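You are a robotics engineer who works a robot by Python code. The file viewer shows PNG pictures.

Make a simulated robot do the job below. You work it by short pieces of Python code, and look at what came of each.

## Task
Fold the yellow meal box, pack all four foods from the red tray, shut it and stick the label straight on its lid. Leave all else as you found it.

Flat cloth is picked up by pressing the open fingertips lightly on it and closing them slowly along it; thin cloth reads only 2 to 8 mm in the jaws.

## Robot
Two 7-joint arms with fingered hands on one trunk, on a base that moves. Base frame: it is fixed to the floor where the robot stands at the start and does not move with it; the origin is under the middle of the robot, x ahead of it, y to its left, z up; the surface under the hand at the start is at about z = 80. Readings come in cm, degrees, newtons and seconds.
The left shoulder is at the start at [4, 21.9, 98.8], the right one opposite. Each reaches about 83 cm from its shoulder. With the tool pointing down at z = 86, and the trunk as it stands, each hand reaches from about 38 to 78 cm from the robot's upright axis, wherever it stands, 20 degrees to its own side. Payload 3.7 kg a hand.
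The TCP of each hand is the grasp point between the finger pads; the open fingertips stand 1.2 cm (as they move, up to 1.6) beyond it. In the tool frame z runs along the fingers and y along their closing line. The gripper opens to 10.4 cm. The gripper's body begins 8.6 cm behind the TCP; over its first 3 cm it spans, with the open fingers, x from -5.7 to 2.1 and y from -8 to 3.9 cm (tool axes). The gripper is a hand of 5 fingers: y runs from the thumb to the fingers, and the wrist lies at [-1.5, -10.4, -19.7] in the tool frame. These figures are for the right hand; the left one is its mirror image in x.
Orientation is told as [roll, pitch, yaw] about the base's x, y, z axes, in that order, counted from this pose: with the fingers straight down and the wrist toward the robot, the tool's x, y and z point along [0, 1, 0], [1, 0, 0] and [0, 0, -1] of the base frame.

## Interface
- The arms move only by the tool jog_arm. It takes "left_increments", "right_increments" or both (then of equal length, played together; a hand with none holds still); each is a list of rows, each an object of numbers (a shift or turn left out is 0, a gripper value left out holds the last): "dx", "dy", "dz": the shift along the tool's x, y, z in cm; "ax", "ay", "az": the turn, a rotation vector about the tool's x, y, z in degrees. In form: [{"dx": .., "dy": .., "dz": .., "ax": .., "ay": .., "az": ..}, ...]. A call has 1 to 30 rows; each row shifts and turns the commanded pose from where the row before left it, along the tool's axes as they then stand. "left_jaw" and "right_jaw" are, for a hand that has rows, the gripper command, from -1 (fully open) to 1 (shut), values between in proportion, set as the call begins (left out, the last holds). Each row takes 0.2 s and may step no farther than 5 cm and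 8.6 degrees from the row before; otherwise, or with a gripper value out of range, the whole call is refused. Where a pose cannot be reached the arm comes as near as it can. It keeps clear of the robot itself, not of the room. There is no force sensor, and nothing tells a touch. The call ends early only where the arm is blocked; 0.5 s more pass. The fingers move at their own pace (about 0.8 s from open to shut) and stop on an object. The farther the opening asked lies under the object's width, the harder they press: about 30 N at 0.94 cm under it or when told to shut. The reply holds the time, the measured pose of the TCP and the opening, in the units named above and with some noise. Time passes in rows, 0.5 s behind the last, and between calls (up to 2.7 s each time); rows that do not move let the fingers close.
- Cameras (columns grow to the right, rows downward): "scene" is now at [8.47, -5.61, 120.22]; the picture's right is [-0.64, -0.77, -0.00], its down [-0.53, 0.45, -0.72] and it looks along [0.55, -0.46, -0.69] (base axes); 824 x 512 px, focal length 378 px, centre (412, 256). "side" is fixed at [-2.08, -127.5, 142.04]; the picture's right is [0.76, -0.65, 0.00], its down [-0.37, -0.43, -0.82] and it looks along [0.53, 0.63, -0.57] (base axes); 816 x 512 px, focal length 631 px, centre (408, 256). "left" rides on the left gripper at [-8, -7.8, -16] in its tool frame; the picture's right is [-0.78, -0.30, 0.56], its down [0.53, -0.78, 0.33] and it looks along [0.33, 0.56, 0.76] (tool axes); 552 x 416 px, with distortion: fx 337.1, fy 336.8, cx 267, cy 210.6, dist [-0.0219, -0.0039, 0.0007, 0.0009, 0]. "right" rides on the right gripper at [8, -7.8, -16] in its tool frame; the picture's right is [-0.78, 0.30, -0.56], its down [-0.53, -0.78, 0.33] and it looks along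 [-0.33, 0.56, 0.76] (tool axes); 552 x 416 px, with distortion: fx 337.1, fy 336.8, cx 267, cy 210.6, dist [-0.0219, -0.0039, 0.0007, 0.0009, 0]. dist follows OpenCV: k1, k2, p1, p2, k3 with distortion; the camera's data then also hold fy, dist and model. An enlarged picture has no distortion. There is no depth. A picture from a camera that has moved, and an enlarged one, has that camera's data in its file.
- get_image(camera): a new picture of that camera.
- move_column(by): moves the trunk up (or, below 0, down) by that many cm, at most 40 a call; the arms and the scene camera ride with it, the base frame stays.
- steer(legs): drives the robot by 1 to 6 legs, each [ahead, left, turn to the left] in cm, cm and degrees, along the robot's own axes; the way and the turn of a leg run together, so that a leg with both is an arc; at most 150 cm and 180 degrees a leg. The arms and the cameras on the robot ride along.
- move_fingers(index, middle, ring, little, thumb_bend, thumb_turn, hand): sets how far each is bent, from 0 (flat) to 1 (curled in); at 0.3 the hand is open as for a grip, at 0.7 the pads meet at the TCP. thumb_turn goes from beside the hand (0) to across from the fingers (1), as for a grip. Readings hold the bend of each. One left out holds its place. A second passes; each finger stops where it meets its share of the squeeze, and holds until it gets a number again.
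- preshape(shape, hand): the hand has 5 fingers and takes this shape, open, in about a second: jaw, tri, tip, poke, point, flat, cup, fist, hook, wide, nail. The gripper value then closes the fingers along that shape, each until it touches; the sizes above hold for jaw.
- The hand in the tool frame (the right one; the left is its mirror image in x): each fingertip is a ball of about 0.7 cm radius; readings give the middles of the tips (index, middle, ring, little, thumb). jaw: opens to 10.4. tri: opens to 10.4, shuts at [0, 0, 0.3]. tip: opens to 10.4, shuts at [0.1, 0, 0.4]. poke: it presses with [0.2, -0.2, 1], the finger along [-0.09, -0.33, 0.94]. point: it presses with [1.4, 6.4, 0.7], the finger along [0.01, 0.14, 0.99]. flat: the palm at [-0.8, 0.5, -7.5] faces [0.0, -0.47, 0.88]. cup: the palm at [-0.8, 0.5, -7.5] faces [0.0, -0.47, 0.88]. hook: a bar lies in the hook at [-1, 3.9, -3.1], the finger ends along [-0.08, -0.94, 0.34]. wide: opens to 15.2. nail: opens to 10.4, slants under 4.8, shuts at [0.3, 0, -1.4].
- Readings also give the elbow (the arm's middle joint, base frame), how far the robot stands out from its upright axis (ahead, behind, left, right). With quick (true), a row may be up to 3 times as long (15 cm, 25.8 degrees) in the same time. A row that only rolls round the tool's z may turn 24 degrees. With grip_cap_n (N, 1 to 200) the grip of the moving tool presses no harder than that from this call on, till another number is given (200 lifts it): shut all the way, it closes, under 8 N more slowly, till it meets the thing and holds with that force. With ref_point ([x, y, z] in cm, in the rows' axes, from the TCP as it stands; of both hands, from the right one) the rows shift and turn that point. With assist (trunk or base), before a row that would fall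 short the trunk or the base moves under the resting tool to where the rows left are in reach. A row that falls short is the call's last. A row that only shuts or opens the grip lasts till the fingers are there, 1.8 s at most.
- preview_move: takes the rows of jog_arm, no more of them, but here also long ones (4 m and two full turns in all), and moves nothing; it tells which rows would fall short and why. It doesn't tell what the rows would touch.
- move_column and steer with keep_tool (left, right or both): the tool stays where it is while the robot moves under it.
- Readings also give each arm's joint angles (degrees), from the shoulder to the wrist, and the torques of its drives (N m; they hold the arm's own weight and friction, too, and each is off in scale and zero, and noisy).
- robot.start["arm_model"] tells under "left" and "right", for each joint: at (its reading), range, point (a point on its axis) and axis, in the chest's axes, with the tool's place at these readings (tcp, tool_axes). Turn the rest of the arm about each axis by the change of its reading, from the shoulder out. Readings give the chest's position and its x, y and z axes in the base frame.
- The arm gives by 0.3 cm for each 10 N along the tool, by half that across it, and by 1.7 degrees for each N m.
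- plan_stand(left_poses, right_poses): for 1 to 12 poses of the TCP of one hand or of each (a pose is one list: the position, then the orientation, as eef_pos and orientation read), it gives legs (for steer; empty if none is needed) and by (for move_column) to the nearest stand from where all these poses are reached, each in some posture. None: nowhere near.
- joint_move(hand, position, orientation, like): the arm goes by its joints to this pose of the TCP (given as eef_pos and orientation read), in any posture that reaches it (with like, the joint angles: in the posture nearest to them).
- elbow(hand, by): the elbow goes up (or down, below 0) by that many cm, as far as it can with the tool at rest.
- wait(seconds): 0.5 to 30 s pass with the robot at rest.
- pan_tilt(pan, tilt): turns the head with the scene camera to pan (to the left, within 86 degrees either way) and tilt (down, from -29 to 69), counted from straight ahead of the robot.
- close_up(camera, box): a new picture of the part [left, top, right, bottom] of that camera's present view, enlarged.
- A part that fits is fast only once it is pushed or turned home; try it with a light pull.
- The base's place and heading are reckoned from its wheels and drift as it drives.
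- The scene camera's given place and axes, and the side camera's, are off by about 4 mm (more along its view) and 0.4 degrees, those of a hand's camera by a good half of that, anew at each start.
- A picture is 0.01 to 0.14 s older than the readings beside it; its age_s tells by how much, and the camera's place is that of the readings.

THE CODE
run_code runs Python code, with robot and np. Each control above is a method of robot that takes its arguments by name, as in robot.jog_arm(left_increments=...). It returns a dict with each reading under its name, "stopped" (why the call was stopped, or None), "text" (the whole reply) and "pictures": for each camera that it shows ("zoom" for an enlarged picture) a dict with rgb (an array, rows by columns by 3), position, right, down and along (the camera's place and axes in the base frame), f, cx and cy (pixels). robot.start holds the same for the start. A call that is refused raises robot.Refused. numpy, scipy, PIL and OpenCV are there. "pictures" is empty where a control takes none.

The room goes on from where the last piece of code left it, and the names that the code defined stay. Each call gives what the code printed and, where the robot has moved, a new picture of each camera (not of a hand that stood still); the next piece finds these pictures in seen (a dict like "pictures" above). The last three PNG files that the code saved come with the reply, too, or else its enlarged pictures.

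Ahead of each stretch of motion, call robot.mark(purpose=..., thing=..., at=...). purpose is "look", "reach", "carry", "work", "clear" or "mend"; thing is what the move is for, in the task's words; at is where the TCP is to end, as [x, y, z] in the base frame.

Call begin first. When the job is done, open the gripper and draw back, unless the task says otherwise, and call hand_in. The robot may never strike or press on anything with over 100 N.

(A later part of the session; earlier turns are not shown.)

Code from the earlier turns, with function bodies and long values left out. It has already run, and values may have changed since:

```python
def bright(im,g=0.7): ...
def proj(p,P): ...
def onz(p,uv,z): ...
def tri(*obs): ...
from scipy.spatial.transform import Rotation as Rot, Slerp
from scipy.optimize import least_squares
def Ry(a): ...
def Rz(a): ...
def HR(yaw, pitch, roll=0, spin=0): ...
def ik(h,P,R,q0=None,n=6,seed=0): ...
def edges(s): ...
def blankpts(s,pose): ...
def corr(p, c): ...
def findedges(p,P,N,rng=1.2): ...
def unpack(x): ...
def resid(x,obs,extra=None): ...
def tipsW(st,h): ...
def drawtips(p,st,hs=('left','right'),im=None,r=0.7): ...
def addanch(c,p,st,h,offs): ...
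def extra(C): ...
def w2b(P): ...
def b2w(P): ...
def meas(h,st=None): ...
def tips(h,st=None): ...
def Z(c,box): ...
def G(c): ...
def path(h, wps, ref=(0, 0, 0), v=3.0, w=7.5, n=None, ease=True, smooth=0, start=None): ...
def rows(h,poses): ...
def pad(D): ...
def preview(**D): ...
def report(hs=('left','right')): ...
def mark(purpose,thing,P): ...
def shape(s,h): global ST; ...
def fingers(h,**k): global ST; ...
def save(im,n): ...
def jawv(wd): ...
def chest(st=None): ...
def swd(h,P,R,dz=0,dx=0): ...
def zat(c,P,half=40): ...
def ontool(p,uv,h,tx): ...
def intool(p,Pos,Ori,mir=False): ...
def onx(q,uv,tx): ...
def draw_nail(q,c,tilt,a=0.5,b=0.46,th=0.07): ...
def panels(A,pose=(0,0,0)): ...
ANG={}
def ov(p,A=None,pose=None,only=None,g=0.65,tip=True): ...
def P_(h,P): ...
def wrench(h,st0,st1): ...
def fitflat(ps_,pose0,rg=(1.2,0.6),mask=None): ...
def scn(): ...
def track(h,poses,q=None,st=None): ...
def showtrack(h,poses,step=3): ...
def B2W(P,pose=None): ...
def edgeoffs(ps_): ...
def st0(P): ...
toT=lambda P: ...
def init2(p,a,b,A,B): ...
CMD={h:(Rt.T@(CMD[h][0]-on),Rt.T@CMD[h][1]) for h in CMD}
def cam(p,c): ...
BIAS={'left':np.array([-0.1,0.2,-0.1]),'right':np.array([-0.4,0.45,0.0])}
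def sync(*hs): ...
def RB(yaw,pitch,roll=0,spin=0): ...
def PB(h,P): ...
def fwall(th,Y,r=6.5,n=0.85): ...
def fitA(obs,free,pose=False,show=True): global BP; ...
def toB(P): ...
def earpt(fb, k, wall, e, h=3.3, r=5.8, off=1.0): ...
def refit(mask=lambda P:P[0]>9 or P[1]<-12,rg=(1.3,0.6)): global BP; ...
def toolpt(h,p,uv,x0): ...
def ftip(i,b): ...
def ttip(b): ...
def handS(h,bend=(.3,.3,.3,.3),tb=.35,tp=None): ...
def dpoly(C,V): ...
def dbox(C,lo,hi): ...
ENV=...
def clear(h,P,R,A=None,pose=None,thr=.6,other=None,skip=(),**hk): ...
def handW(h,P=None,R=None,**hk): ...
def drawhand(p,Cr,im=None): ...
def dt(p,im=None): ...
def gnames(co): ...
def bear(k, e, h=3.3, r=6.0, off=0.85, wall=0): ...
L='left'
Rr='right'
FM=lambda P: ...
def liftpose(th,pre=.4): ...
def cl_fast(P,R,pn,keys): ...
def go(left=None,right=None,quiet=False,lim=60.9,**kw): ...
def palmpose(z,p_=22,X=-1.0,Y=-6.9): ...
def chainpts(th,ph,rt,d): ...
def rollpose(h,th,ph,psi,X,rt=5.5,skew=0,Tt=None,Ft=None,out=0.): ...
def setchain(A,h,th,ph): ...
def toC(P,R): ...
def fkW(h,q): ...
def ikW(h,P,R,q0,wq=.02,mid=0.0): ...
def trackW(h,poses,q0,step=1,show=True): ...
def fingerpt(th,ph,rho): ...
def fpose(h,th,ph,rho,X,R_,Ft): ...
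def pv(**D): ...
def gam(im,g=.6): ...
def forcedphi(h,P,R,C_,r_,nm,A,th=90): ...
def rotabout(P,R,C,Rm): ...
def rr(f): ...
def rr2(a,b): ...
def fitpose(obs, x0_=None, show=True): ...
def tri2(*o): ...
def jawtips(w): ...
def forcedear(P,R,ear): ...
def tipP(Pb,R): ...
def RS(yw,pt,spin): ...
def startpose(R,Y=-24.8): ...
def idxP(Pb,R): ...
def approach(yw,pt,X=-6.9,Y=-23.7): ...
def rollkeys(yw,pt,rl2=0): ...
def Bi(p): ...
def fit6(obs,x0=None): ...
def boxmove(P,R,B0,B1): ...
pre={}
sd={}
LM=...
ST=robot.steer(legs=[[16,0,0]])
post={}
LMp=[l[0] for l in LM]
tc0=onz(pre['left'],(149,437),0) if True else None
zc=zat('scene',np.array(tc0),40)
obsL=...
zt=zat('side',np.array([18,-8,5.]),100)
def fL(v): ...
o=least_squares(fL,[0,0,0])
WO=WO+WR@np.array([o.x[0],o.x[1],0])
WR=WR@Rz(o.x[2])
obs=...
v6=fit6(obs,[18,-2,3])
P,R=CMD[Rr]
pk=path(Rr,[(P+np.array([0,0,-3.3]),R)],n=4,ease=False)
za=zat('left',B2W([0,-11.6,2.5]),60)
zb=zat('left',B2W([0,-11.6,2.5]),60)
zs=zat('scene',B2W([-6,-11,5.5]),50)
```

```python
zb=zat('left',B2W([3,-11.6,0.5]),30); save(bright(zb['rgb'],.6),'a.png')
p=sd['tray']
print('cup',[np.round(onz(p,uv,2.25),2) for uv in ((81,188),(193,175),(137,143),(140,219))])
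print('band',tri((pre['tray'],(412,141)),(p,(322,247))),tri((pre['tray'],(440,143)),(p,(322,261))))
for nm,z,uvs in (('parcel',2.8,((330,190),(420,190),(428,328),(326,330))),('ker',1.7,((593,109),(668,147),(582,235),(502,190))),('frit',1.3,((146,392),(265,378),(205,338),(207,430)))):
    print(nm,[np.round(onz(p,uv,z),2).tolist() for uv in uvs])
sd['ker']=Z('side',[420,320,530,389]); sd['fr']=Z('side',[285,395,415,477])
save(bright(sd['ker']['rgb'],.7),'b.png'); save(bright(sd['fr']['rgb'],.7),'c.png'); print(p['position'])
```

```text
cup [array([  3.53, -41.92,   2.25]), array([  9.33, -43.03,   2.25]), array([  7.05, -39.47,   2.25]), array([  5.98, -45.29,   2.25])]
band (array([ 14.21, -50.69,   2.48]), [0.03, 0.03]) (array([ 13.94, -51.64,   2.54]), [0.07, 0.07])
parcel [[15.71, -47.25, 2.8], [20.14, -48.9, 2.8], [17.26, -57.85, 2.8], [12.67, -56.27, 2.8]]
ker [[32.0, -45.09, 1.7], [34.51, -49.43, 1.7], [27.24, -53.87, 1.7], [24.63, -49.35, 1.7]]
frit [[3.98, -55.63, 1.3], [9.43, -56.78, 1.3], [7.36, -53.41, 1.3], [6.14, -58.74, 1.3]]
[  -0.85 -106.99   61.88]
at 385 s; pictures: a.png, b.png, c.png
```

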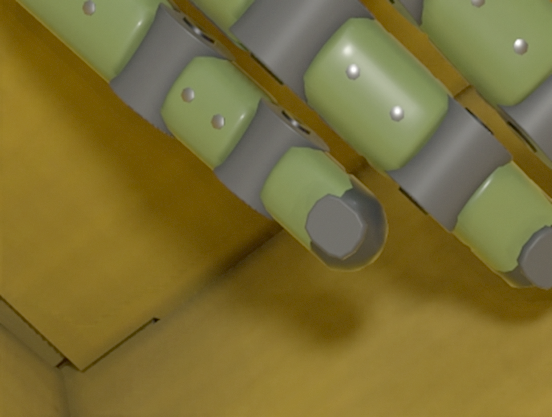

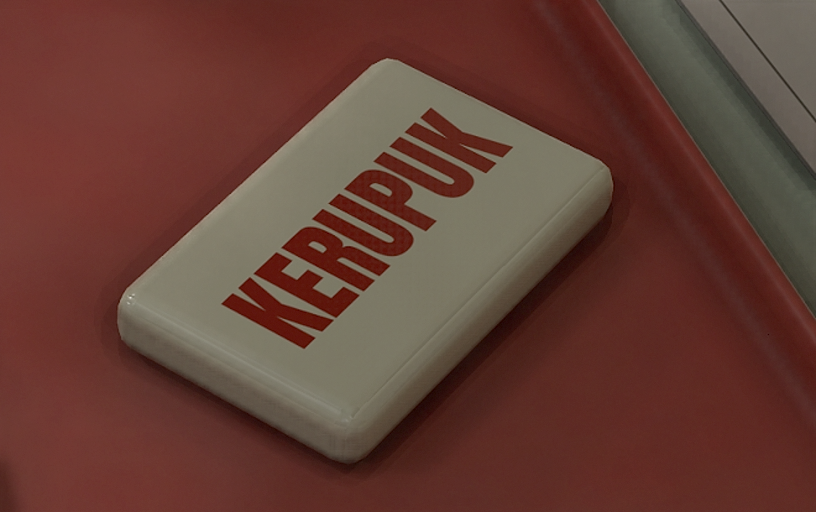

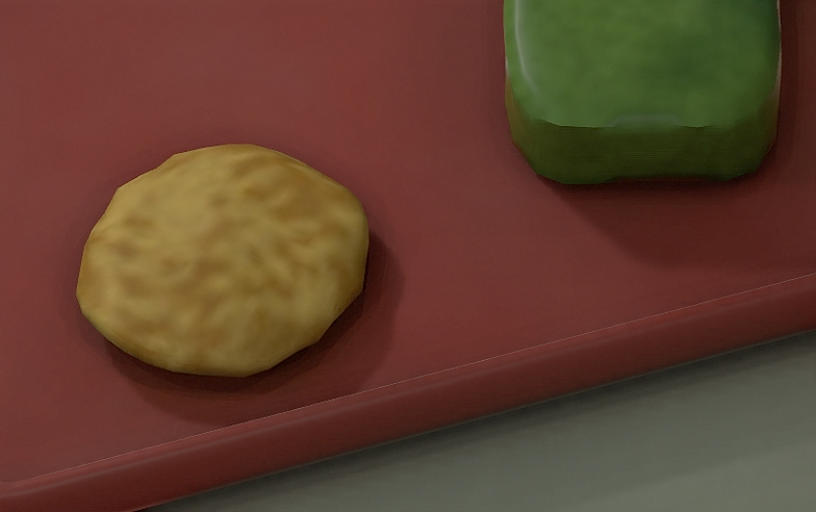

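```python
ANG.update({'sr':90,'or':90,'ir':90,'f':84,'b':85.5,'lid':0})
ENV['sheet']=((39,-82,0),(58,-38,30)); ENV['disp']=((43,-35,0),(55,-23,8.2))
tpW=np.array(ST['right_fingertips'])
P,R=CMD[Rr]
pg=np.array([16.45,-52.15,8.5])
w=[(P+np.array([0,0,6]),R),(P+np.array([-1,-1,10.8]),R),(np.array([14,-27,11.5]),HR(80,0)),(np.array([15,-42,11]),HR(25,0)),(pg,HR(-18,0))]
p1=path(Rr,w,v=4,w=8,smooth=1)
for i,(P_i,R_i) in enumerate(p1):
    c=clear(Rr,P_i,R_i,tp=tpW,thr=.8)
    if c: print(i,c)
showtrack(Rr,p1); print(len(p1),pv(right=p1))
q_=track(Rr,p1)[-1][0]
for nm,Pg,yw in (('parcel',(16.45,-52.15,1.9),-18),('ker',(29.6,-49.3,1.9),-59.5),('cup',(6.45,-42.4,1.9),10),('frit',(6.75,-56.1,1.9),0)):
    pp=path(Rr,[(np.array(Pg),HR(yw,0))],start=p1[-1]); t=track(Rr,pp,q_)[-1]; print(nm,t[0].round(0),t[1].round(0),round(t[3],1),round(swd(Rr,*pp[-1]),1))
```

```text
0 {'ir:palm': 0.75}
0 [  94.   19. -121.   42.  -27.   83.   78.] elb [ -4. -31.  29.] wr [ 23. -24.  21.] e 0.0 swd 58.4
3 [ 105.   27. -121.   54.  -27.   83.   86.] elb [ -7. -35.  34.] wr [ 21. -28.  30.] e 0.0 swd 56.2
6 [ 114.   44. -127.   71.  -30.   67.  101.] elb [-13. -43.  36.] wr [ 15. -36.  31.] e 0.0 swd 52.0
9 [ 121.   54. -134.   78.  -35.   56.  117.] elb [-18. -46.  37.] wr [ 11. -42.  31.] e 0.0 swd 50.0
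12 [ 129.   59. -144.   81.  -42.   45.  136.] elb [-21. -48.  38.] wr [  8. -46.  31.] e 0.0 swd 49.1
15 [ 132.   63. -147.   82.  -58.   39.  163.] elb [-23. -49.  37.] wr [  6. -48.  30.] e 0.5 swd 48.8
18 [ 132.   62. -147.   80.  -77.   36.  172.] elb [-23. -49.  37.] wr [  6. -49.  31.] e 9.1 swd 49.4
20 [ 129.   60. -147.   76.  -84.   37.  172.] elb [-21. -48.  37.] wr [  7. -50.  30.] e 13.2 swd 50.2
21 21 every row is in reach
parcel [ 118.   59. -147.   74.  -86.   29.  172.] [-20. -48.  35.] 14.7 50.6
ker [ -66.  -23. -147.    2. -164. -115.  172.] [-61.  -7.  18.] 139.7 61.4
cup [ 120.   84. -134.  105.  -98.   39.  172.] [-31. -53.  29.] 7.3 40.2
frit [ 131.   85. -147.   83.  -79.   38.  171.] [-32. -53.  29.] 0.0 48.3
at 385 s; pictures: scene, side
```

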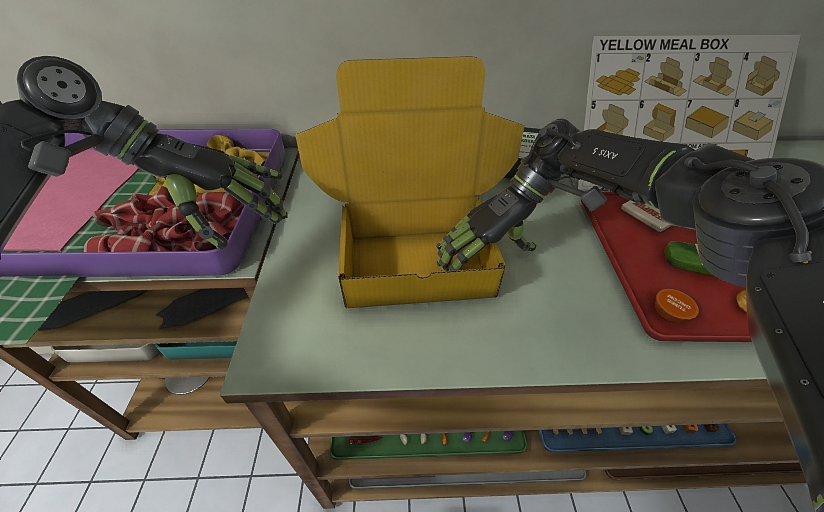

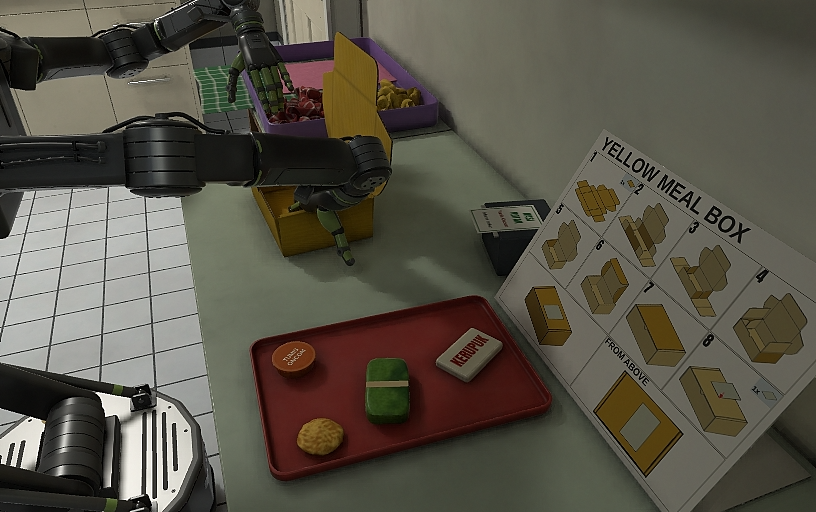

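```python
for nm,Pg,yw in (('parcel',(16.45,-52.15,9),-18),('ker',(29.6,-49.3,1.9),-59.5),('boxA',(19.8,2.8,1.9),3),('boxC',(13.9,2,1.9),80)):
    for seed in ((70,55,-70,75,90,-70,20),):
        q,e=ikW(Rr,np.array(Pg),HR(yw,0),seed,mid=.5); print(nm,q.round(0),round(e,2),fkW(Rr,q)[2][3].round(0),round(swd(Rr,np.array(Pg),HR(yw,0)),1))
P,R=CMD[Rr]
pa=path(Rr,[(P+np.array([0,0,6]),R),(P+np.array([-1,-1,10.8]),R),(np.array([12,-27,14]),HR(85,10))],v=4,w=8,smooth=1)
qa=track(Rr,pa)[-1][0]; print(qa.round(0))
qb,e=ikW(Rr,np.array([16.45,-52.15,13]),HR(-18,0),(75,55,-75,75,85,-65,25),mid=.5); print(qb.round(0),e)
jp=[]
for t in np.linspace(0,1,13):
    P_i,R_i,J_=fkW(Rr,qa+(qb-qa)*t); jp.append((P_i,R_i))
    print(round(t,2),P_i.round(0),'z',R_i[:,2].round(2),'y',R_i[:,1].round(2),clear(Rr,P_i,R_i,tp=tpW,thr=3))
```

```text
parcel [ 75.  70. -68.  77.  69. -63.  25.] 0.0 [-23. -51.  26.] 50.2
ker [ 84.  22. -92.   9.  63. -59.  55.] 0.17 [ -5. -32.  25.] 61.4
boxA [ 76.   9. -82.  79.  42. -77.  67.] 0.0 [ -4. -25.  21.] 49.7
boxC [ 72.  19. -73.  77.  89. -64. -31.] 0.0 [ -6. -31.  19.] 50.3
[ 114.   53. -123.   74.  -25.   70.   97.]
[ 84.  70. -72.  77.  71. -67.  24.] 0.0003006704441087277
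0.0 [ 12. -27.  14.] z [ 0.02  0.17 -0.98] y [0.09 0.98 0.17] {}
0.08 [ 17. -25.  17.] z [ 0.22  0.33 -0.92] y [0.14 0.92 0.36] {}
0.17 [ 21. -24.  20.] z [ 0.42  0.4  -0.81] y [0.2  0.83 0.52] {}
0.25 [ 25. -26.  24.] z [ 0.59  0.4  -0.7 ] y [0.27 0.72 0.64] {}
0.33 [ 28. -29.  26.] z [ 0.72  0.33 -0.61] y [0.35 0.58 0.73] {}
0.42 [ 30. -33.  28.] z [ 0.8   0.22 -0.56] y [0.43 0.44 0.79] {}
0.5 [ 32. -38.  28.] z [ 0.82  0.08 -0.57] y [0.52 0.29 0.8 ] {}
0.58 [ 32. -43.  27.] z [ 0.78 -0.04 -0.62] y [0.62 0.13 0.77] {}
0.67 [ 30. -47.  25.] z [ 0.69 -0.13 -0.71] y [ 0.71 -0.02  0.7 ] {}
0.75 [ 28. -51.  22.] z [ 0.56 -0.16 -0.82] y [ 0.8  -0.16  0.58] {}
0.83 [ 25. -52.  18.] z [ 0.39 -0.15 -0.91] y [ 0.87 -0.26  0.41] {}
0.92 [ 21. -53.  15.] z [ 0.2  -0.09 -0.98] y [ 0.92 -0.31  0.21] {}
1.0 [ 16. -52.  13.] z [-0. -0. -1.] y [ 0.95 -0.31 -0.  ] {}
at 385 s; pictures: none, as the robot has not moved
```

```python
P,R=CMD[Rr]
w0=[(P+np.array([0,0,6]),R),(P+np.array([-1,-1,10.8]),R),(np.array([12.5,-28,13.5]),HR(85,12))]
qa=track(Rr,path(Rr,w0,v=4,w=8,smooth=1))[-1][0]
pg=np.array([16.45,-52.15,8.0])
qb,e=ikW(Rr,pg+np.array([0,0,2.5]),HR(-18,0),(75,55,-75,75,85,-65,25),mid=.5)
wj=[]
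for t in np.linspace(0,1,11)[1:]:
    P_i,R_i,J_=fkW(Rr,qa+(qb-qa)*t); s=np.sin(np.pi*t); wj.append((P_i+np.array([-4*s,-1.5*s,-5*s]),R_i))
p1=path(Rr,w0+wj+[(pg,HR(-18,0))],v=4.3,w=8,smooth=1)
for i,(P_i,R_i) in enumerate(p1):
    c=clear(Rr,P_i,R_i,tp=tpW,thr=2)
    if c and i>2: print(i,c)
showtrack(Rr,p1,2); print(len(p1),pv(right=p1))
```

```text
0 [  94.   19. -121.   42.  -27.   83.   78.] elb [ -4. -31.  29.] wr [ 23. -24.  21.] e 0.0 swd 58.4
2 [ 102.   23. -121.   48.  -27.   86.   82.] elb [ -6. -33.  33.] wr [ 22. -26.  28.] e 0.0 swd 57.3
4 [ 108.   39. -121.   62.  -25.   78.   89.] elb [-10. -40.  35.] wr [ 18. -34.  30.] e 0.0 swd 54.3
6 [ 111.   52. -122.   70.  -23.   71.   94.] elb [-15. -45.  35.] wr [ 13. -41.  31.] e 0.0 swd 52.3
8 [ 108.   57. -117.   74.  -17.   60.   88.] elb [-17. -47.  33.] wr [ 11. -43.  29.] e 0.0 swd 51.2
10 [ 103.   61. -111.   77.  -10.   47.   81.] elb [-19. -48.  31.] wr [ 10. -44.  27.] e 0.0 swd 50.3
12 [  97.   64. -104.   79.   -1.   35.   73.] elb [-20. -49.  29.] wr [  9. -45.  26.] e 0.0 swd 49.5
14 [ 89.  67. -95.  81.   9.  22.  64.] elb [-21. -50.  28.] wr [  7. -46.  25.] e 0.0 swd 48.9
16 [ 79.  69. -82.  82.  19.   9.  56.] elb [-23. -50.  26.] wr [  7. -47.  24.] e 0.0 swd 48.6
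18 [ 71.  70. -71.  83.  23.  -6.  53.] elb [-23. -51.  24.] wr [  6. -47.  24.] e 0.0 swd 48.4
20 [ 75.  71. -76.  83.  30. -19.  53.] elb [-24. -51.  25.] wr [  6. -48.  25.] e 0.0 swd 48.5
22 [ 82.  72. -82.  82.  46. -32.  45.] elb [-24. -51.  27.] wr [  6. -49.  26.] e 0.0 swd 48.9
24 [ 86.  71. -84.  80.  61. -47.  35.] elb [-24. -51.  27.] wr [  6. -49.  28.] e 0.0 swd 49.5
26 [ 88.  70. -85.  76.  74. -59.  26.] elb [-23. -51.  28.] wr [  7. -50.  30.] e 0.0 swd 50.7
27 [ 87.  71. -86.  77.  73. -57.  27.] elb [-23. -51.  27.] wr [  6. -50.  28.] e 0.0 swd 50.2
28 28 every row is in reach
at 385 s; pictures: scene, side
```

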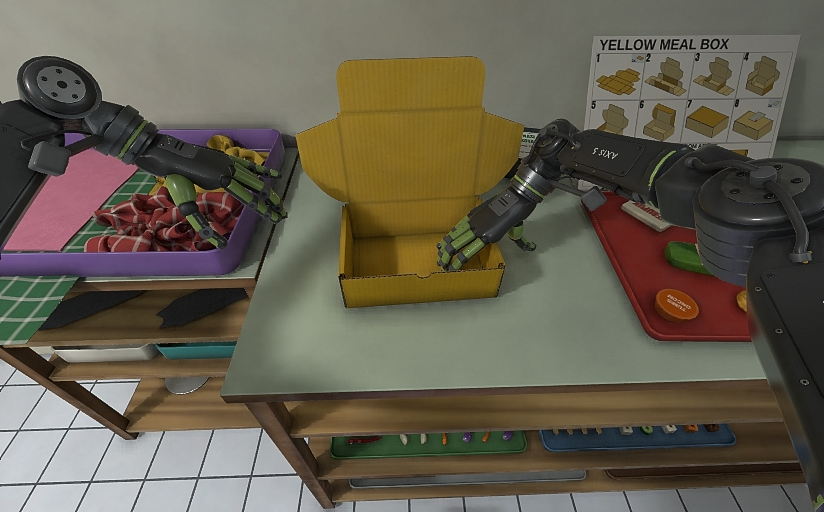

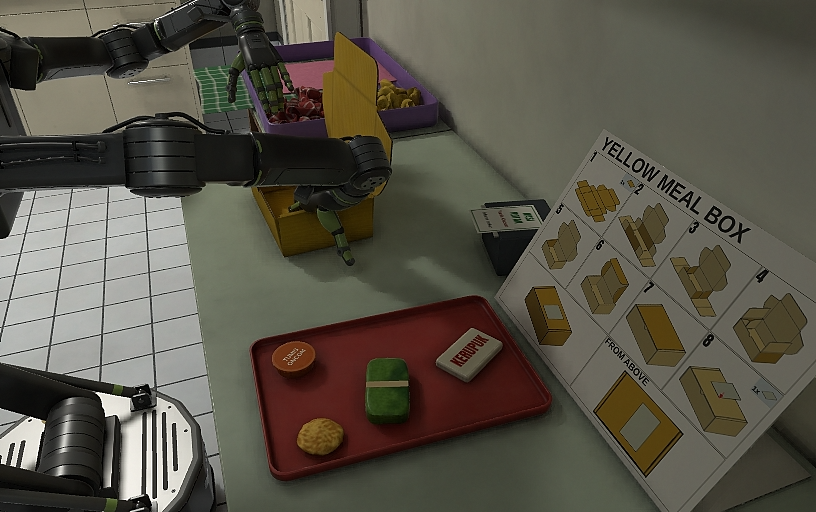

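```python
mark('reach','green leaf parcel',pg)
go(right=p1)
shape('tri',Rr)
report([Rr])
za=zat('left',B2W([0,-11.6,2.0]),60); save(bright(za['rgb'],.6),'a.png')
pr=G('right'); save(dt(pr,im=bright(pr['rgb'],.7)),'b.png')
zs=zat('scene',np.array([18,-50,2.]),110); save(bright(zs['rgb'],.7),'c.png')
```

```text
right tcp [ 16.41 -52.08   8.2 ] err [-0.04  0.07  0.2 ] [ 0.  -0.3  0.4] w 15.19 q [85.8, 71.5, -83.7, 79.2, 71.7, -58.2, 28.2] elb [-24. -51.  27.]
    tips [[24.41, -53.96, 9.63], [23.94, -55.59, 9.61], [23.47, -57.32, 9.88], [22.29, -58.65, 11.98], [8.33, -49.51, 9.73]] tq [16.48, 0.96, 5.68, 0.67, -0.68, 0.68, 0.01]
right [0.3, 0.29, 0.92, 0.92, 0.3, 0.97] [[0.84, 5.87, 0.34], [-0.88, 5.99, 0.46], [-2.5, -0.76, -4.94], [-3.64, -0.91, -5.45], [0.1, -6.08, 0.11]]
right tcp [ 16.35 -52.14   7.98] err [-0.1   0.01 -0.02] [-0.1 -0.3  0.3] w 10.43 q [85.7, 71.5, -83.7, 79.1, 71.7, -58.2, 28.1] elb [-24. -51.  27.]
    tips [[22.2, -53.12, 7.67], [21.79, -54.8, 7.55], [14.84, -54.28, 12.92], [14.35, -55.32, 13.43], [10.59, -50.19, 7.84]] tq [17.59, 0.06, 5.85, 0.76, -0.51, 0.69, -0.01]
at 393 s; pictures: scene, right, side, a.png, b.png, c.png
```

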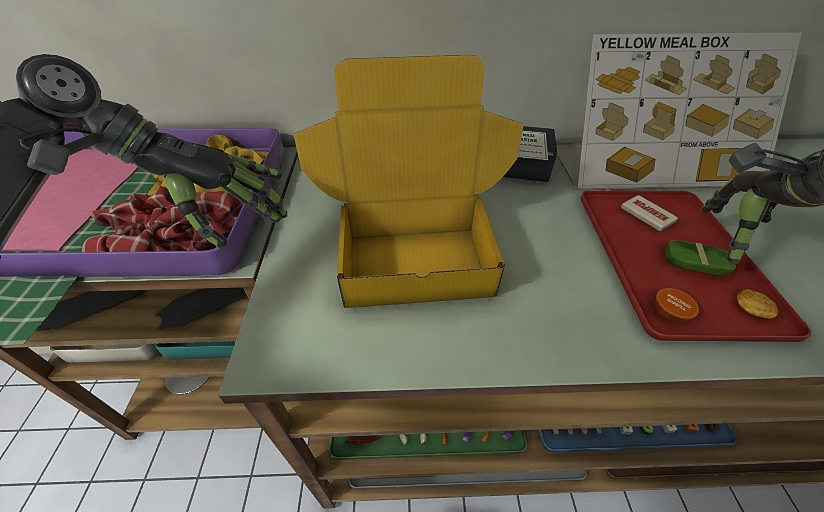

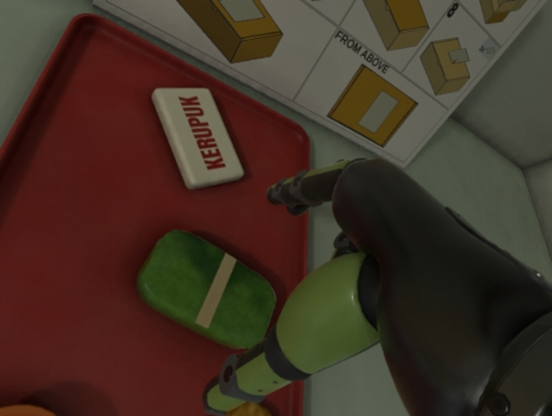

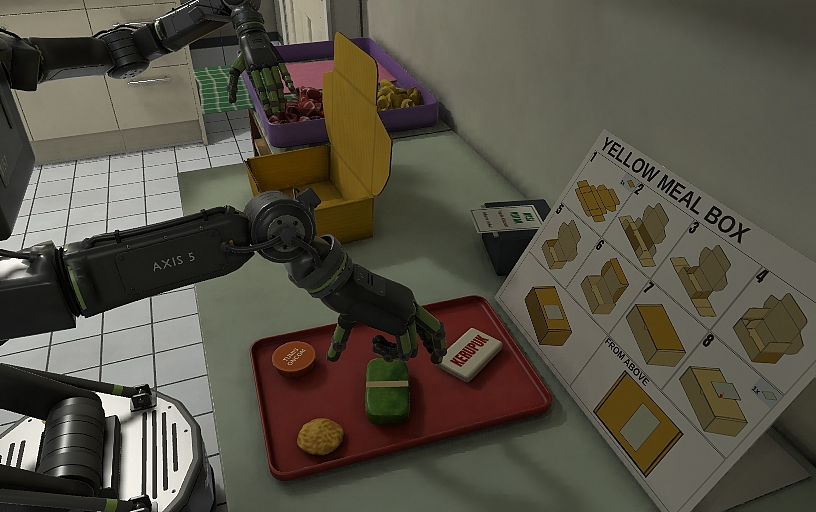

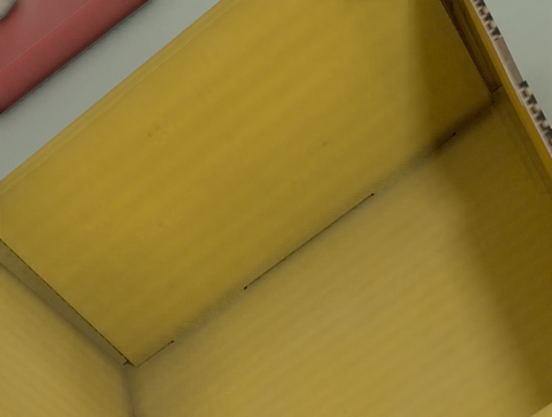

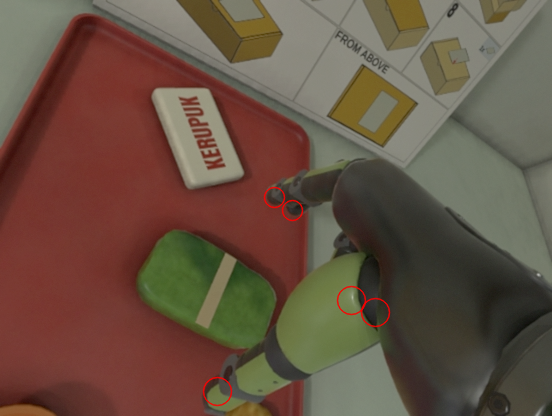

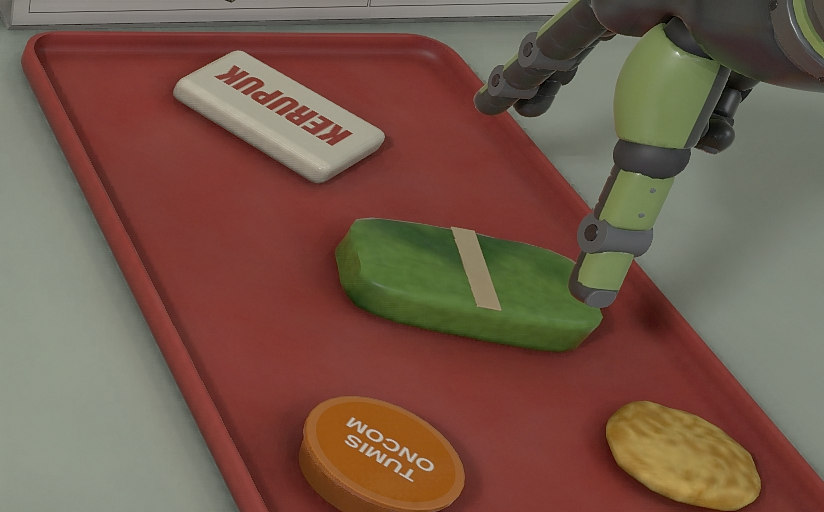

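```python
p=sd['tray']; k=sd['ker']
B_=[tri((pr,a),(zs,b),(p,c)) for a,b,c in (((196,322),(478,307),(322,247)),((207,328),(501,309),(322,261)),((225,253),(451,227),(429,243)),((236,258),(475,231),(430,257)))]
for b in B_: print('band',b)
K_=[tri((pr,a),(zs,b),(k,c)) for a,b,c in (((206,171),(335,146),(221,303)),((227,167),(352,133),(305,348)),((179,98),(214,76),(433,108)),((199,96),(235,65),(513,149)))]
for b in K_: print('ker',b)
zk=np.mean([b[0][2] for b in K_])
kc=np.array([onz(k,uv,zk-.2) for uv in ((388,57),(612,168),(350,432),(118,302))]); print(kc.round(2),kc.mean(0))
print([onz(k,uv,z) for uv in ((350,463),) for z in (.3,.5)])
# fritter: outline centres
for z in (.8,1.0,1.2): print(z,onz(sd['fr'],(223,260),z),onz(zs,(683,456),z))
print(tri((sd['fr'],(223,260)),(zs,(683,456))))
# tray floor: foot of the rim
zq=zat('right',np.array([16.5,-52,1.5]),110); save(bright(zq['rgb'],.6),'a.png')
```

```text
band (array([ 14.21, -50.78,   2.5 ]), [0.08, 0.05, 0.05])
band (array([ 13.95, -51.66,   2.52]), [0.04, 0.02, 0.06])
band (array([ 19.35, -52.41,   2.53]), [0.03, 0.03, 0.01])
band (array([ 19.08, -53.36,   2.55]), [0.11, 0.08, 0.04])
ker (array([ 26.05, -50.36,   1.91]), [0.11, 0.1, 0.04])
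ker (array([ 27.08, -51.98,   1.9 ]), [0.07, 0.06, 0.04])
ker (array([ 32.05, -46.9 ,   1.88]), [0.05, 0.04, 0.02])
ker (array([ 33.01, -48.51,   1.93]), [0.12, 0.08, 0.07])
[[ 31.96 -45.05   1.7 ]
 [ 34.58 -49.44   1.7 ]
 [ 27.02 -53.98   1.7 ]
 [ 24.43 -49.51   1.7 ]] [ 29.5 -49.5   1.7]
[array([ 27.35, -53.45,   0.3 ]), array([ 27.26, -53.62,   0.5 ])]
0.8 [  6.73 -55.85   0.8 ] [  6.87 -56.35   0.8 ]
1.0 [  6.7  -56.02   1.  ] [  6.72 -56.12   1.  ]
1.2 [  6.68 -56.18   1.2 ] [  6.58 -55.89   1.2 ]
(array([  6.69, -56.06,   1.05]), [0.0, 0.0])
at 393 s; pictures: a.png
```

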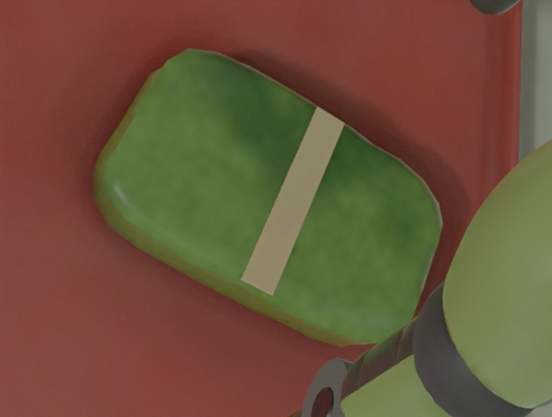

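```python
def jv(w): return float(np.clip(1-2*w/10.4,-1,1))
BIAS[Rr]=np.array([-0.07,0.03,0.1])
Rg=HR(-17.9,0); Pg=np.array([16.65,-52.05,2.1])
pk=path(Rr,[(P_(Rr,Pg),Rg)],v=2.2)
mark('reach','green leaf parcel',Pg)
go(right=pk,right_jaw=jv(8.2))
go(right=[CMD[Rr]],right_jaw=1,grip_cap_n=8)
print(ST['right_bend'],ST['right_fingertips'])
pr=G('right'); save(bright(pr['rgb'],.6),'a.png')
zt=zat('side',Pg,50); save(bright(zt['rgb'],.6),'b.png')
```

```text
right tcp [ 16.46 -52.2    2.16] err [-0.26 -0.12  0.16] [ 0.  -0.3  0.2] w 8.28 q [79.2, 70.3, -86.7, 77.1, 69.8, -49.0, 30.8] elb [-23. -51.  26.]
    tips [[21.3, -52.89, 1.75], [20.83, -54.49, 1.77], [14.99, -54.38, 7.61], [14.58, -55.35, 8.3], [11.88, -50.85, 1.84]] tq [16.68, 1.35, 5.59, 0.86, -0.6, 0.79, 0.04]
right tcp [ 16.47 -52.18   2.15] err [-0.25 -0.1   0.15] [ 0.  -0.2  0.2] w 4.67 q [79.2, 70.3, -86.7, 77.1, 69.8, -49.0, 30.8] elb [-23. -51.  26.]
    tips [[19.4, -52.18, 1.73], [18.89, -53.85, 1.74], [14.95, -54.31, 8.1], [14.65, -55.35, 8.75], [13.09, -51.1, 1.84]] tq [17.85, 1.61, 5.75, 0.29, -0.52, 0.67, -0.03]
[0.53, 0.54, 0.98, 0.99, 0.5, 1.0] [[0.89, 2.79, 0.43], [-0.86, 2.81, 0.42], [-2.48, -0.78, -5.96], [-3.56, -0.75, -6.61], [0.0, -3.55, 0.3]]
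at 396 s; pictures: scene, right, side, a.png, b.png
```

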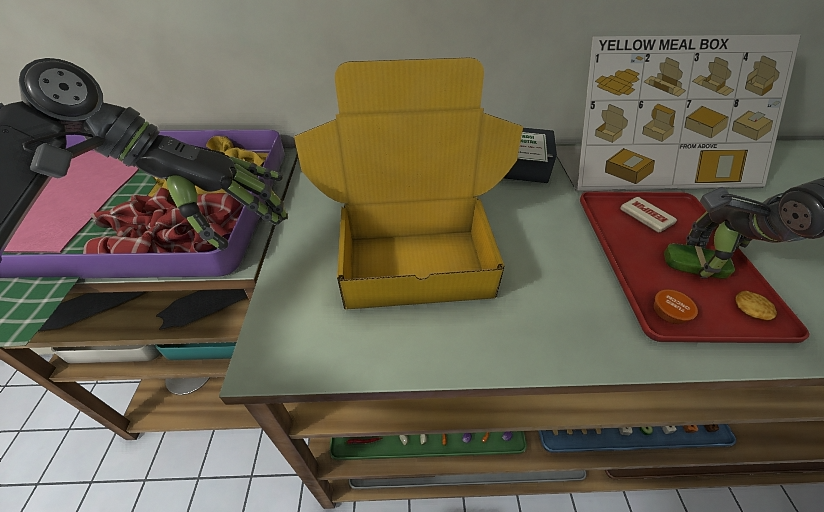

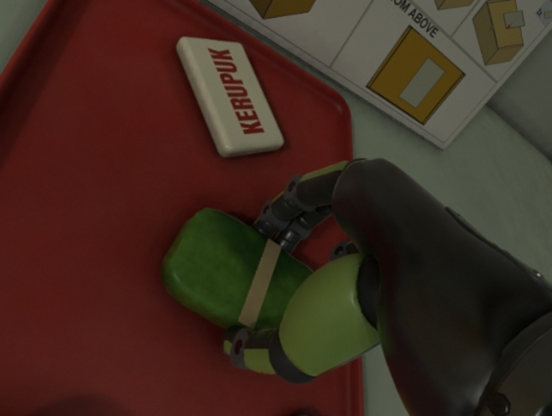

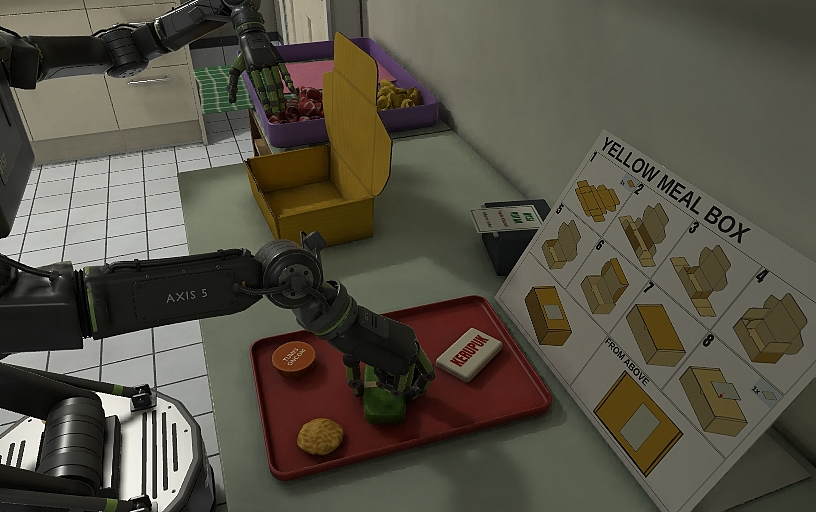

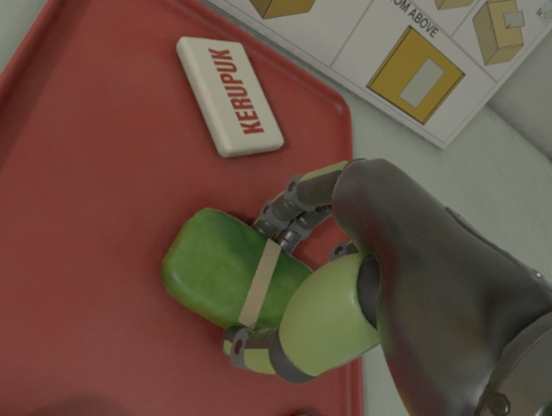

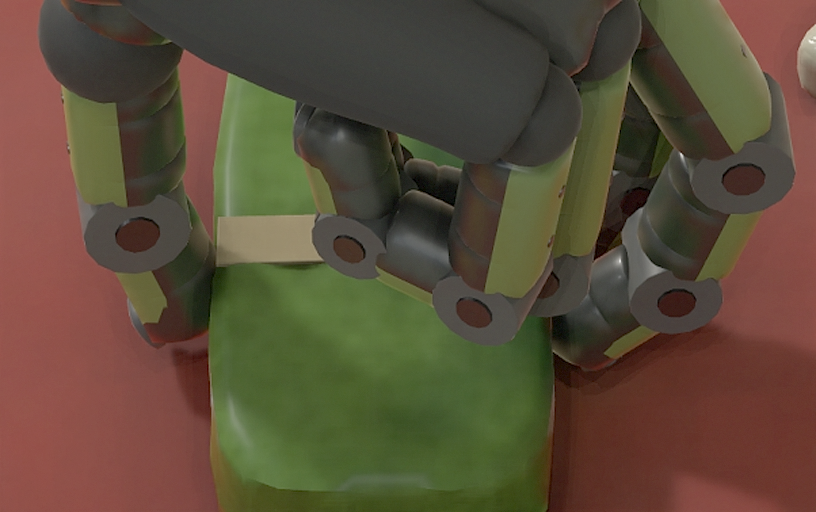

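```python
def carry(Pg,Rg,Pb,Rp,zt=12.0,off=(0,0,0),v=4.2,w=8):
    Pt=B2W(Pb)-Rp@np.array(off,float); P0=CMD[Rr][0]
    Rm=Slerp([0,1],Rot.from_matrix([Rg,Rp]))([.15,.6,.95]).as_matrix()
    pre_=B2W([min(Pb[0],0.3),Pb[1],zt-.5])-Rp@np.array(off,float)
    mid=B2W([min(Pb[0],0.)-1.0,-19,zt+.3])
    wp=[(P0+np.array([0,0,4.5]),Rg),(P0+(mid-P0)*np.array([.3,.25,0])+np.array([0,0,8.5]),Rm[0]),(mid,Rm[1]),(pre_+np.array([0,-2.5,.5]),Rm[2]),(pre_+np.array([0,0,-1.5]),Rp)]
    a=path(Rr,wp,v=v,w=w,ease=False,smooth=1)
    b=path(Rr,[(P_(Rr,Pt+np.array([0,0,3.5])),Rp),(P_(Rr,Pt+np.array([0,0,.9])),Rp)],v=3.2,start=a[-1],ease=False)
    return a+b+[(P_(Rr,Pt),Rp)]
BIAS[Rr]=np.array([-0.15,0,0.25])
tpc=np.array(ST['right_fingertips'])
pk=carry(Pg,Rg,[1.9,5.0,2.1],RB(0,0),off=(0,-.37,0))
for i,(P_i,R_i) in enumerate(pk):
    c=clear(Rr,P_i,R_i,tp=tpc,thr=1.2,other=handW(L),skip=('tray','table'))
    if c: print(i,c)
print(len(pk),pv(right=pk)); showtrack(Rr,pk,4); print([toB(p_[0]).round(1).tolist() for p_ in pk])
```

```text
17 {'b:middle1': 1.12, 'b:middle': 1.12}
18 {'base:index': 1.14, 'base:indextip': 0.3, 'base:middle': 1.11, 'base:middletip': 0.31, 'base:thumb': 1.02, 'base:thumbtip': 0.43, 'b:middle1': 1.05, 'b:middle': 1.05}
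19 19 every row is in reach
0 [ 83.  70. -85.  79.  70. -54.  31.] elb [-23. -51.  27.] wr [  6. -49.  25.] e 0.0 swd 49.8
4 [ 89.  64. -84.  95.  65. -68.  46.] elb [-20. -49.  28.] wr [  7. -37.  31.] e 0.0 swd 44.2
8 [ 91.  46. -84. 101.  60. -77.  60.] elb [-12. -44.  29.] wr [  7. -22.  32.] e 0.0 swd 42.1
12 [ 92.  23. -86.  93.  58. -81.  69.] elb [ -5. -33.  29.] wr [ 8. -6. 32.] e 0.0 swd 45.1
16 [ 86.  10. -90.  79.  52. -74.  70.] elb [ -3. -26.  26.] wr [10.  1. 25.] e 0.0 swd 49.5
18 [ 83.   9. -92.  78.  49. -71.  72.] elb [ -3. -26.  24.] wr [10.  1. 22.] e 0.0 swd 49.9
[[-3.7, -48.8, 5.6], [-3.5, -46.3, 8.1], [-3.1, -42.7, 9.8], [-2.8, -38.8, 10.7], [-2.4, -34.8, 11.1], [-2.0, -30.8, 11.4], [-1.7, -26.7, 11.7], [-1.3, -22.7, 12.0], [-1.0, -18.7, 12.2], [-0.7, -14.6, 12.2], [-0.4, -10.5, 12.2], [-0.1, -6.5, 12.1], [0.2, -2.4, 12.1], [0.4, 1.5, 11.5], [0.7, 5.0, 10.0], [1.6, 5.0, 7.6], [2.4, 5.0, 5.3], [2.4, 5.0, 2.8], [2.4, 5.0, 1.8]]
at 396 s; pictures: scene, side
```

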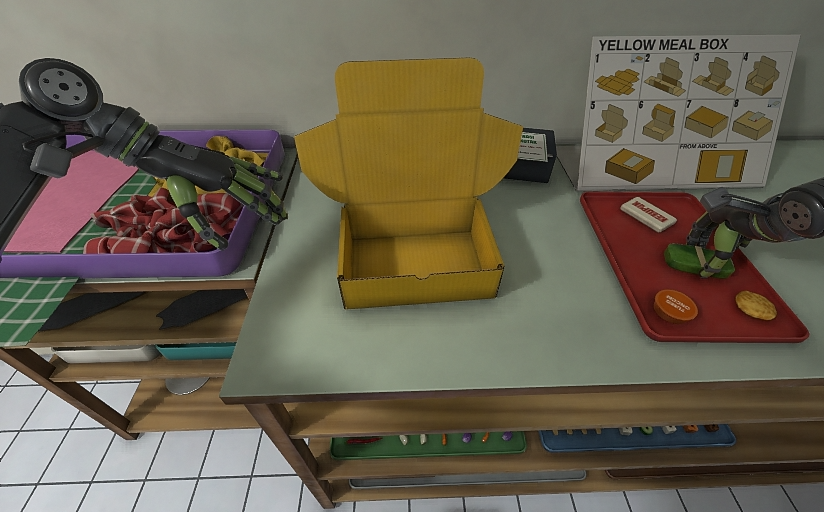

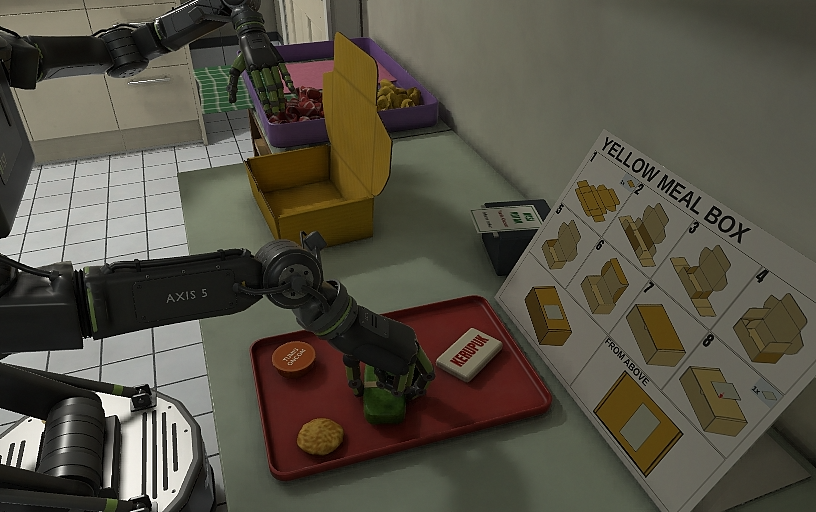

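```python
def lead(pk,dz=1.0): return [(CMD[Rr][0]+np.array([0,0,dz]),CMD[Rr][1])]+pk
mark('carry','green leaf parcel',pk[-1][0])
go(right=lead(pk))
print(toB(meas(Rr)[0]))
pr=G('right'); save(bright(pr['rgb'],.6),'a.png')
zl=zat('left',B2W([0,2,2]),130); save(bright(zl['rgb'],.6),'b.png')
```

```text
right tcp [19.84  2.64  1.95] err [-0.05 -0.13  0.1 ] [ 0.  -0.2 -0.1] w 0.01 q [83.3, 10.0, -91.8, 79.9, 48.6, -71.9, 72.4] elb [ -3. -26.  24.]
    tips [[20.0, 3.55, 1.54], [20.19, 1.92, 1.66], [19.59, 0.16, 8.4], [19.38, -1.15, 8.97], [19.44, 2.63, 1.64]] tq [24.28, -0.93, 5.47, 1.2, -0.92, 0.28, -0.05]
[2.36 4.86 1.95]
at 402 s; pictures: scene, right, side, a.png, b.png
```

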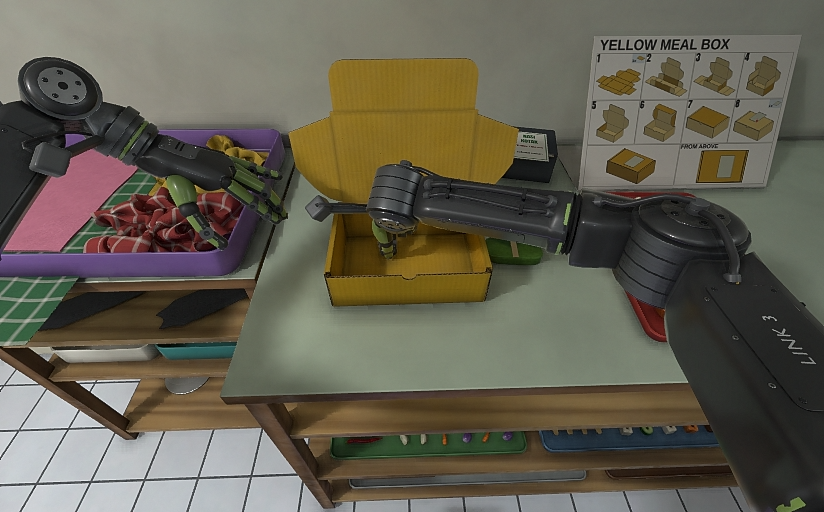

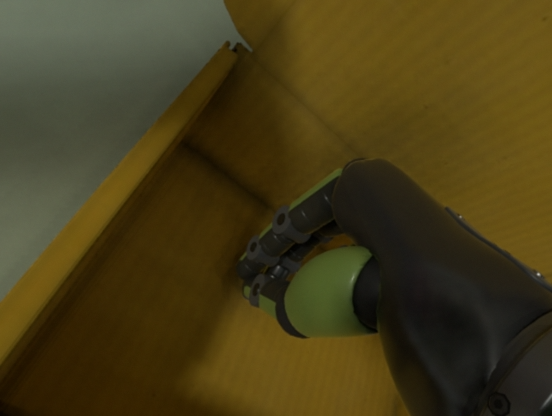

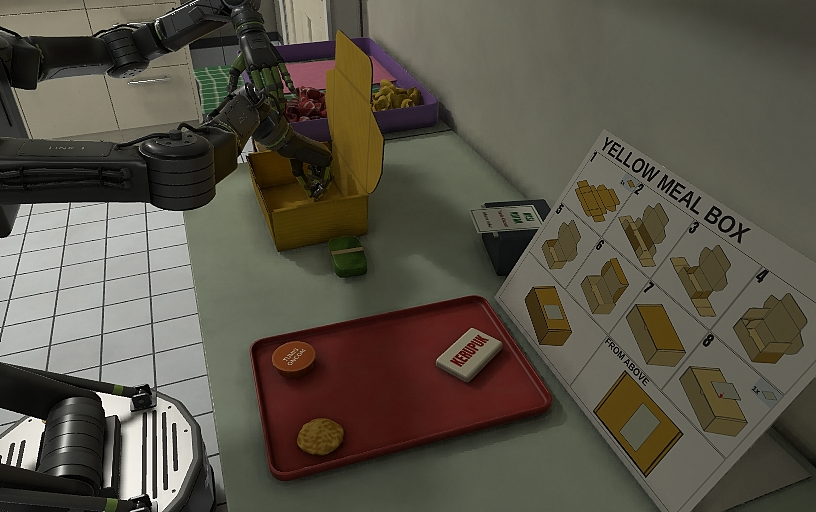

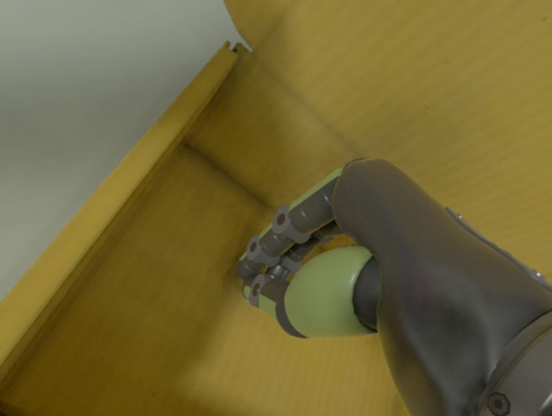

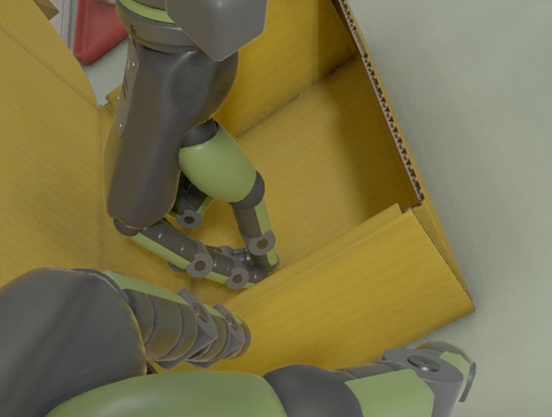

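```python
zt=zat('side',np.array([17.,-14,3]),70); save(bright(zt['rgb'],.6),'a.png')
zs=zat('scene',np.array([17.,-6,3]),135); save(bright(zs['rgb'],.7),'b.png')
zu=zat('side',np.array([17.,-19,1.5]),30); save(bright(zu['rgb'],.6),'c.png')
```

```text
at 402 s; pictures: a.png, b.png, c.png
```

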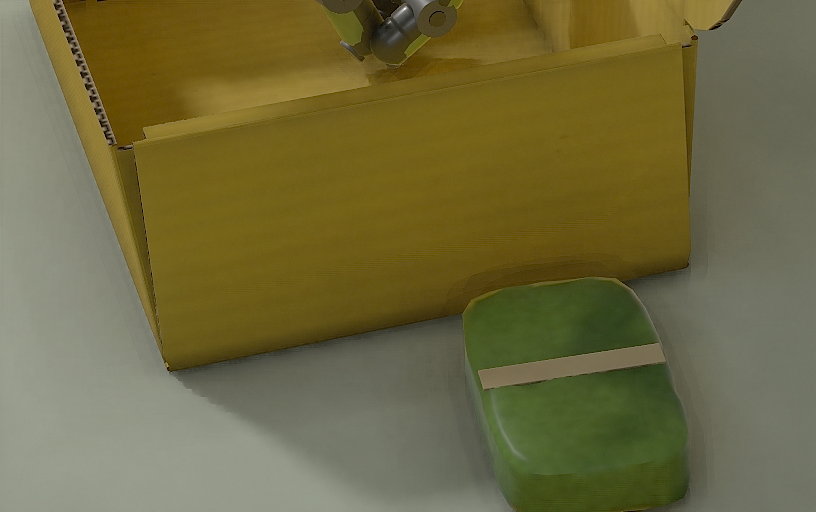

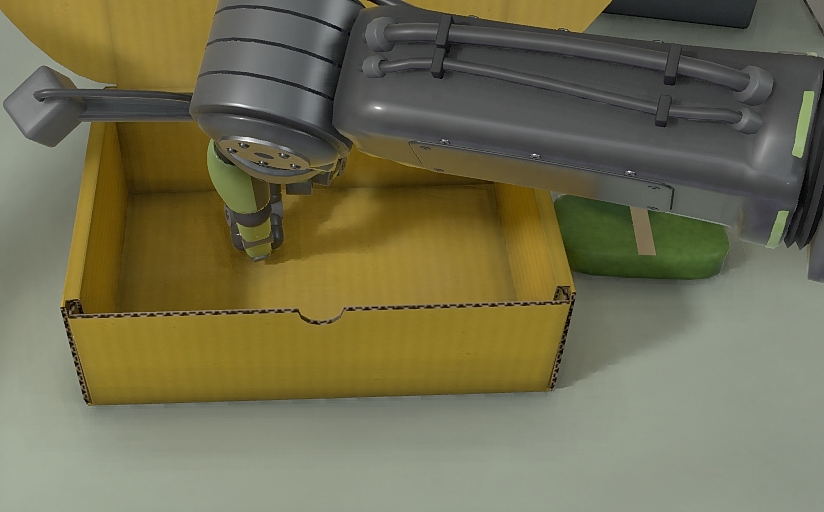

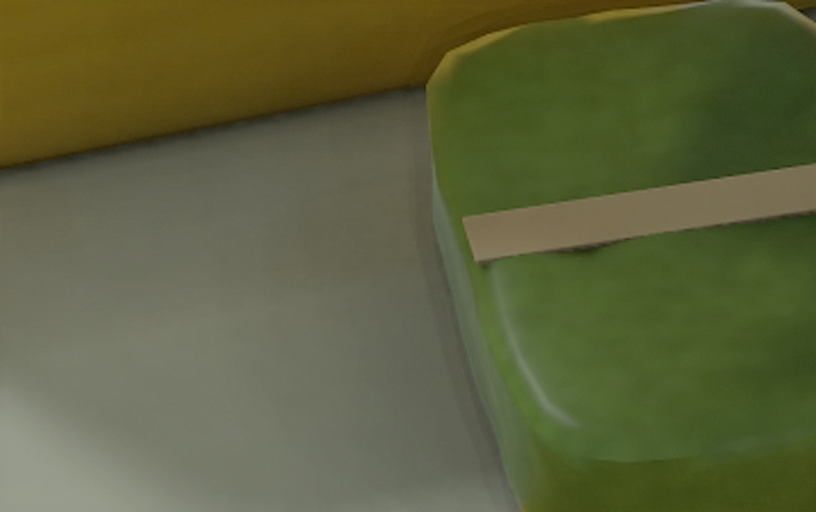

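```python
obs=[(zs,(89,404),[-8.33,12.45,0.05]),(zs,(551,389),[-8.33,-12.45,0.05]),(zs,(63,309),[-8.33,12.35,8.0]),(zs,(573,294),[-8.33,-12.35,8.0]),
(zt,(169,370),[-8.33,-12.45,0.05]),(zt,(689,265),[8.33,-12.45,0.05]),(zt,(134,145),[-8.33,-12.49,8.0]),(zt,(682,46),[8.33,-12.49,8.0])]
v6=fit6(obs); BP=v6[:3].copy(); Rb=RB(0,0)@HR(0,0).T
print(tri((zs,(638,254)),(zt,(479,371))),tri((zs,(655,254)),(zt,(483,390))))
bc=np.array([onz(zt,uv,2.17) for uv in ((479,371),(483,390),(660,344),(665,361))]); print(bc,bc.mean(0)); d_=bc[2:].mean(0)-bc[:2].mean(0); yw=np.degrees(np.arctan2(d_[1],d_[0])); print(yw, toB(bc.mean(0)))
```

```text
x y yaw z rx ry [17.85 -0.74 -0.08 -0.06 -0.58 -0.42] res [-0.13  0.09  0.12  0.15 -0.03 -0.08 -0.01 -0.06 -0.06  0.09  0.21  0.02
 -0.06 -0.02  0.05 -0.1 ]
(array([ 17.73, -19.19,   1.98]), [0.0, 0.0]) (array([ 17.63, -20.16,   2.  ]), [0.05, 0.05])
[[ 17.67 -19.47   2.17]
 [ 17.53 -20.46   2.17]
 [ 23.02 -19.96   2.17]
 [ 22.89 -20.87   2.17]] [ 20.28 -20.19   2.17]
-4.753709275728384 [  2.46 -19.44   2.17]
at 402 s; pictures: none, as the robot has not moved
```

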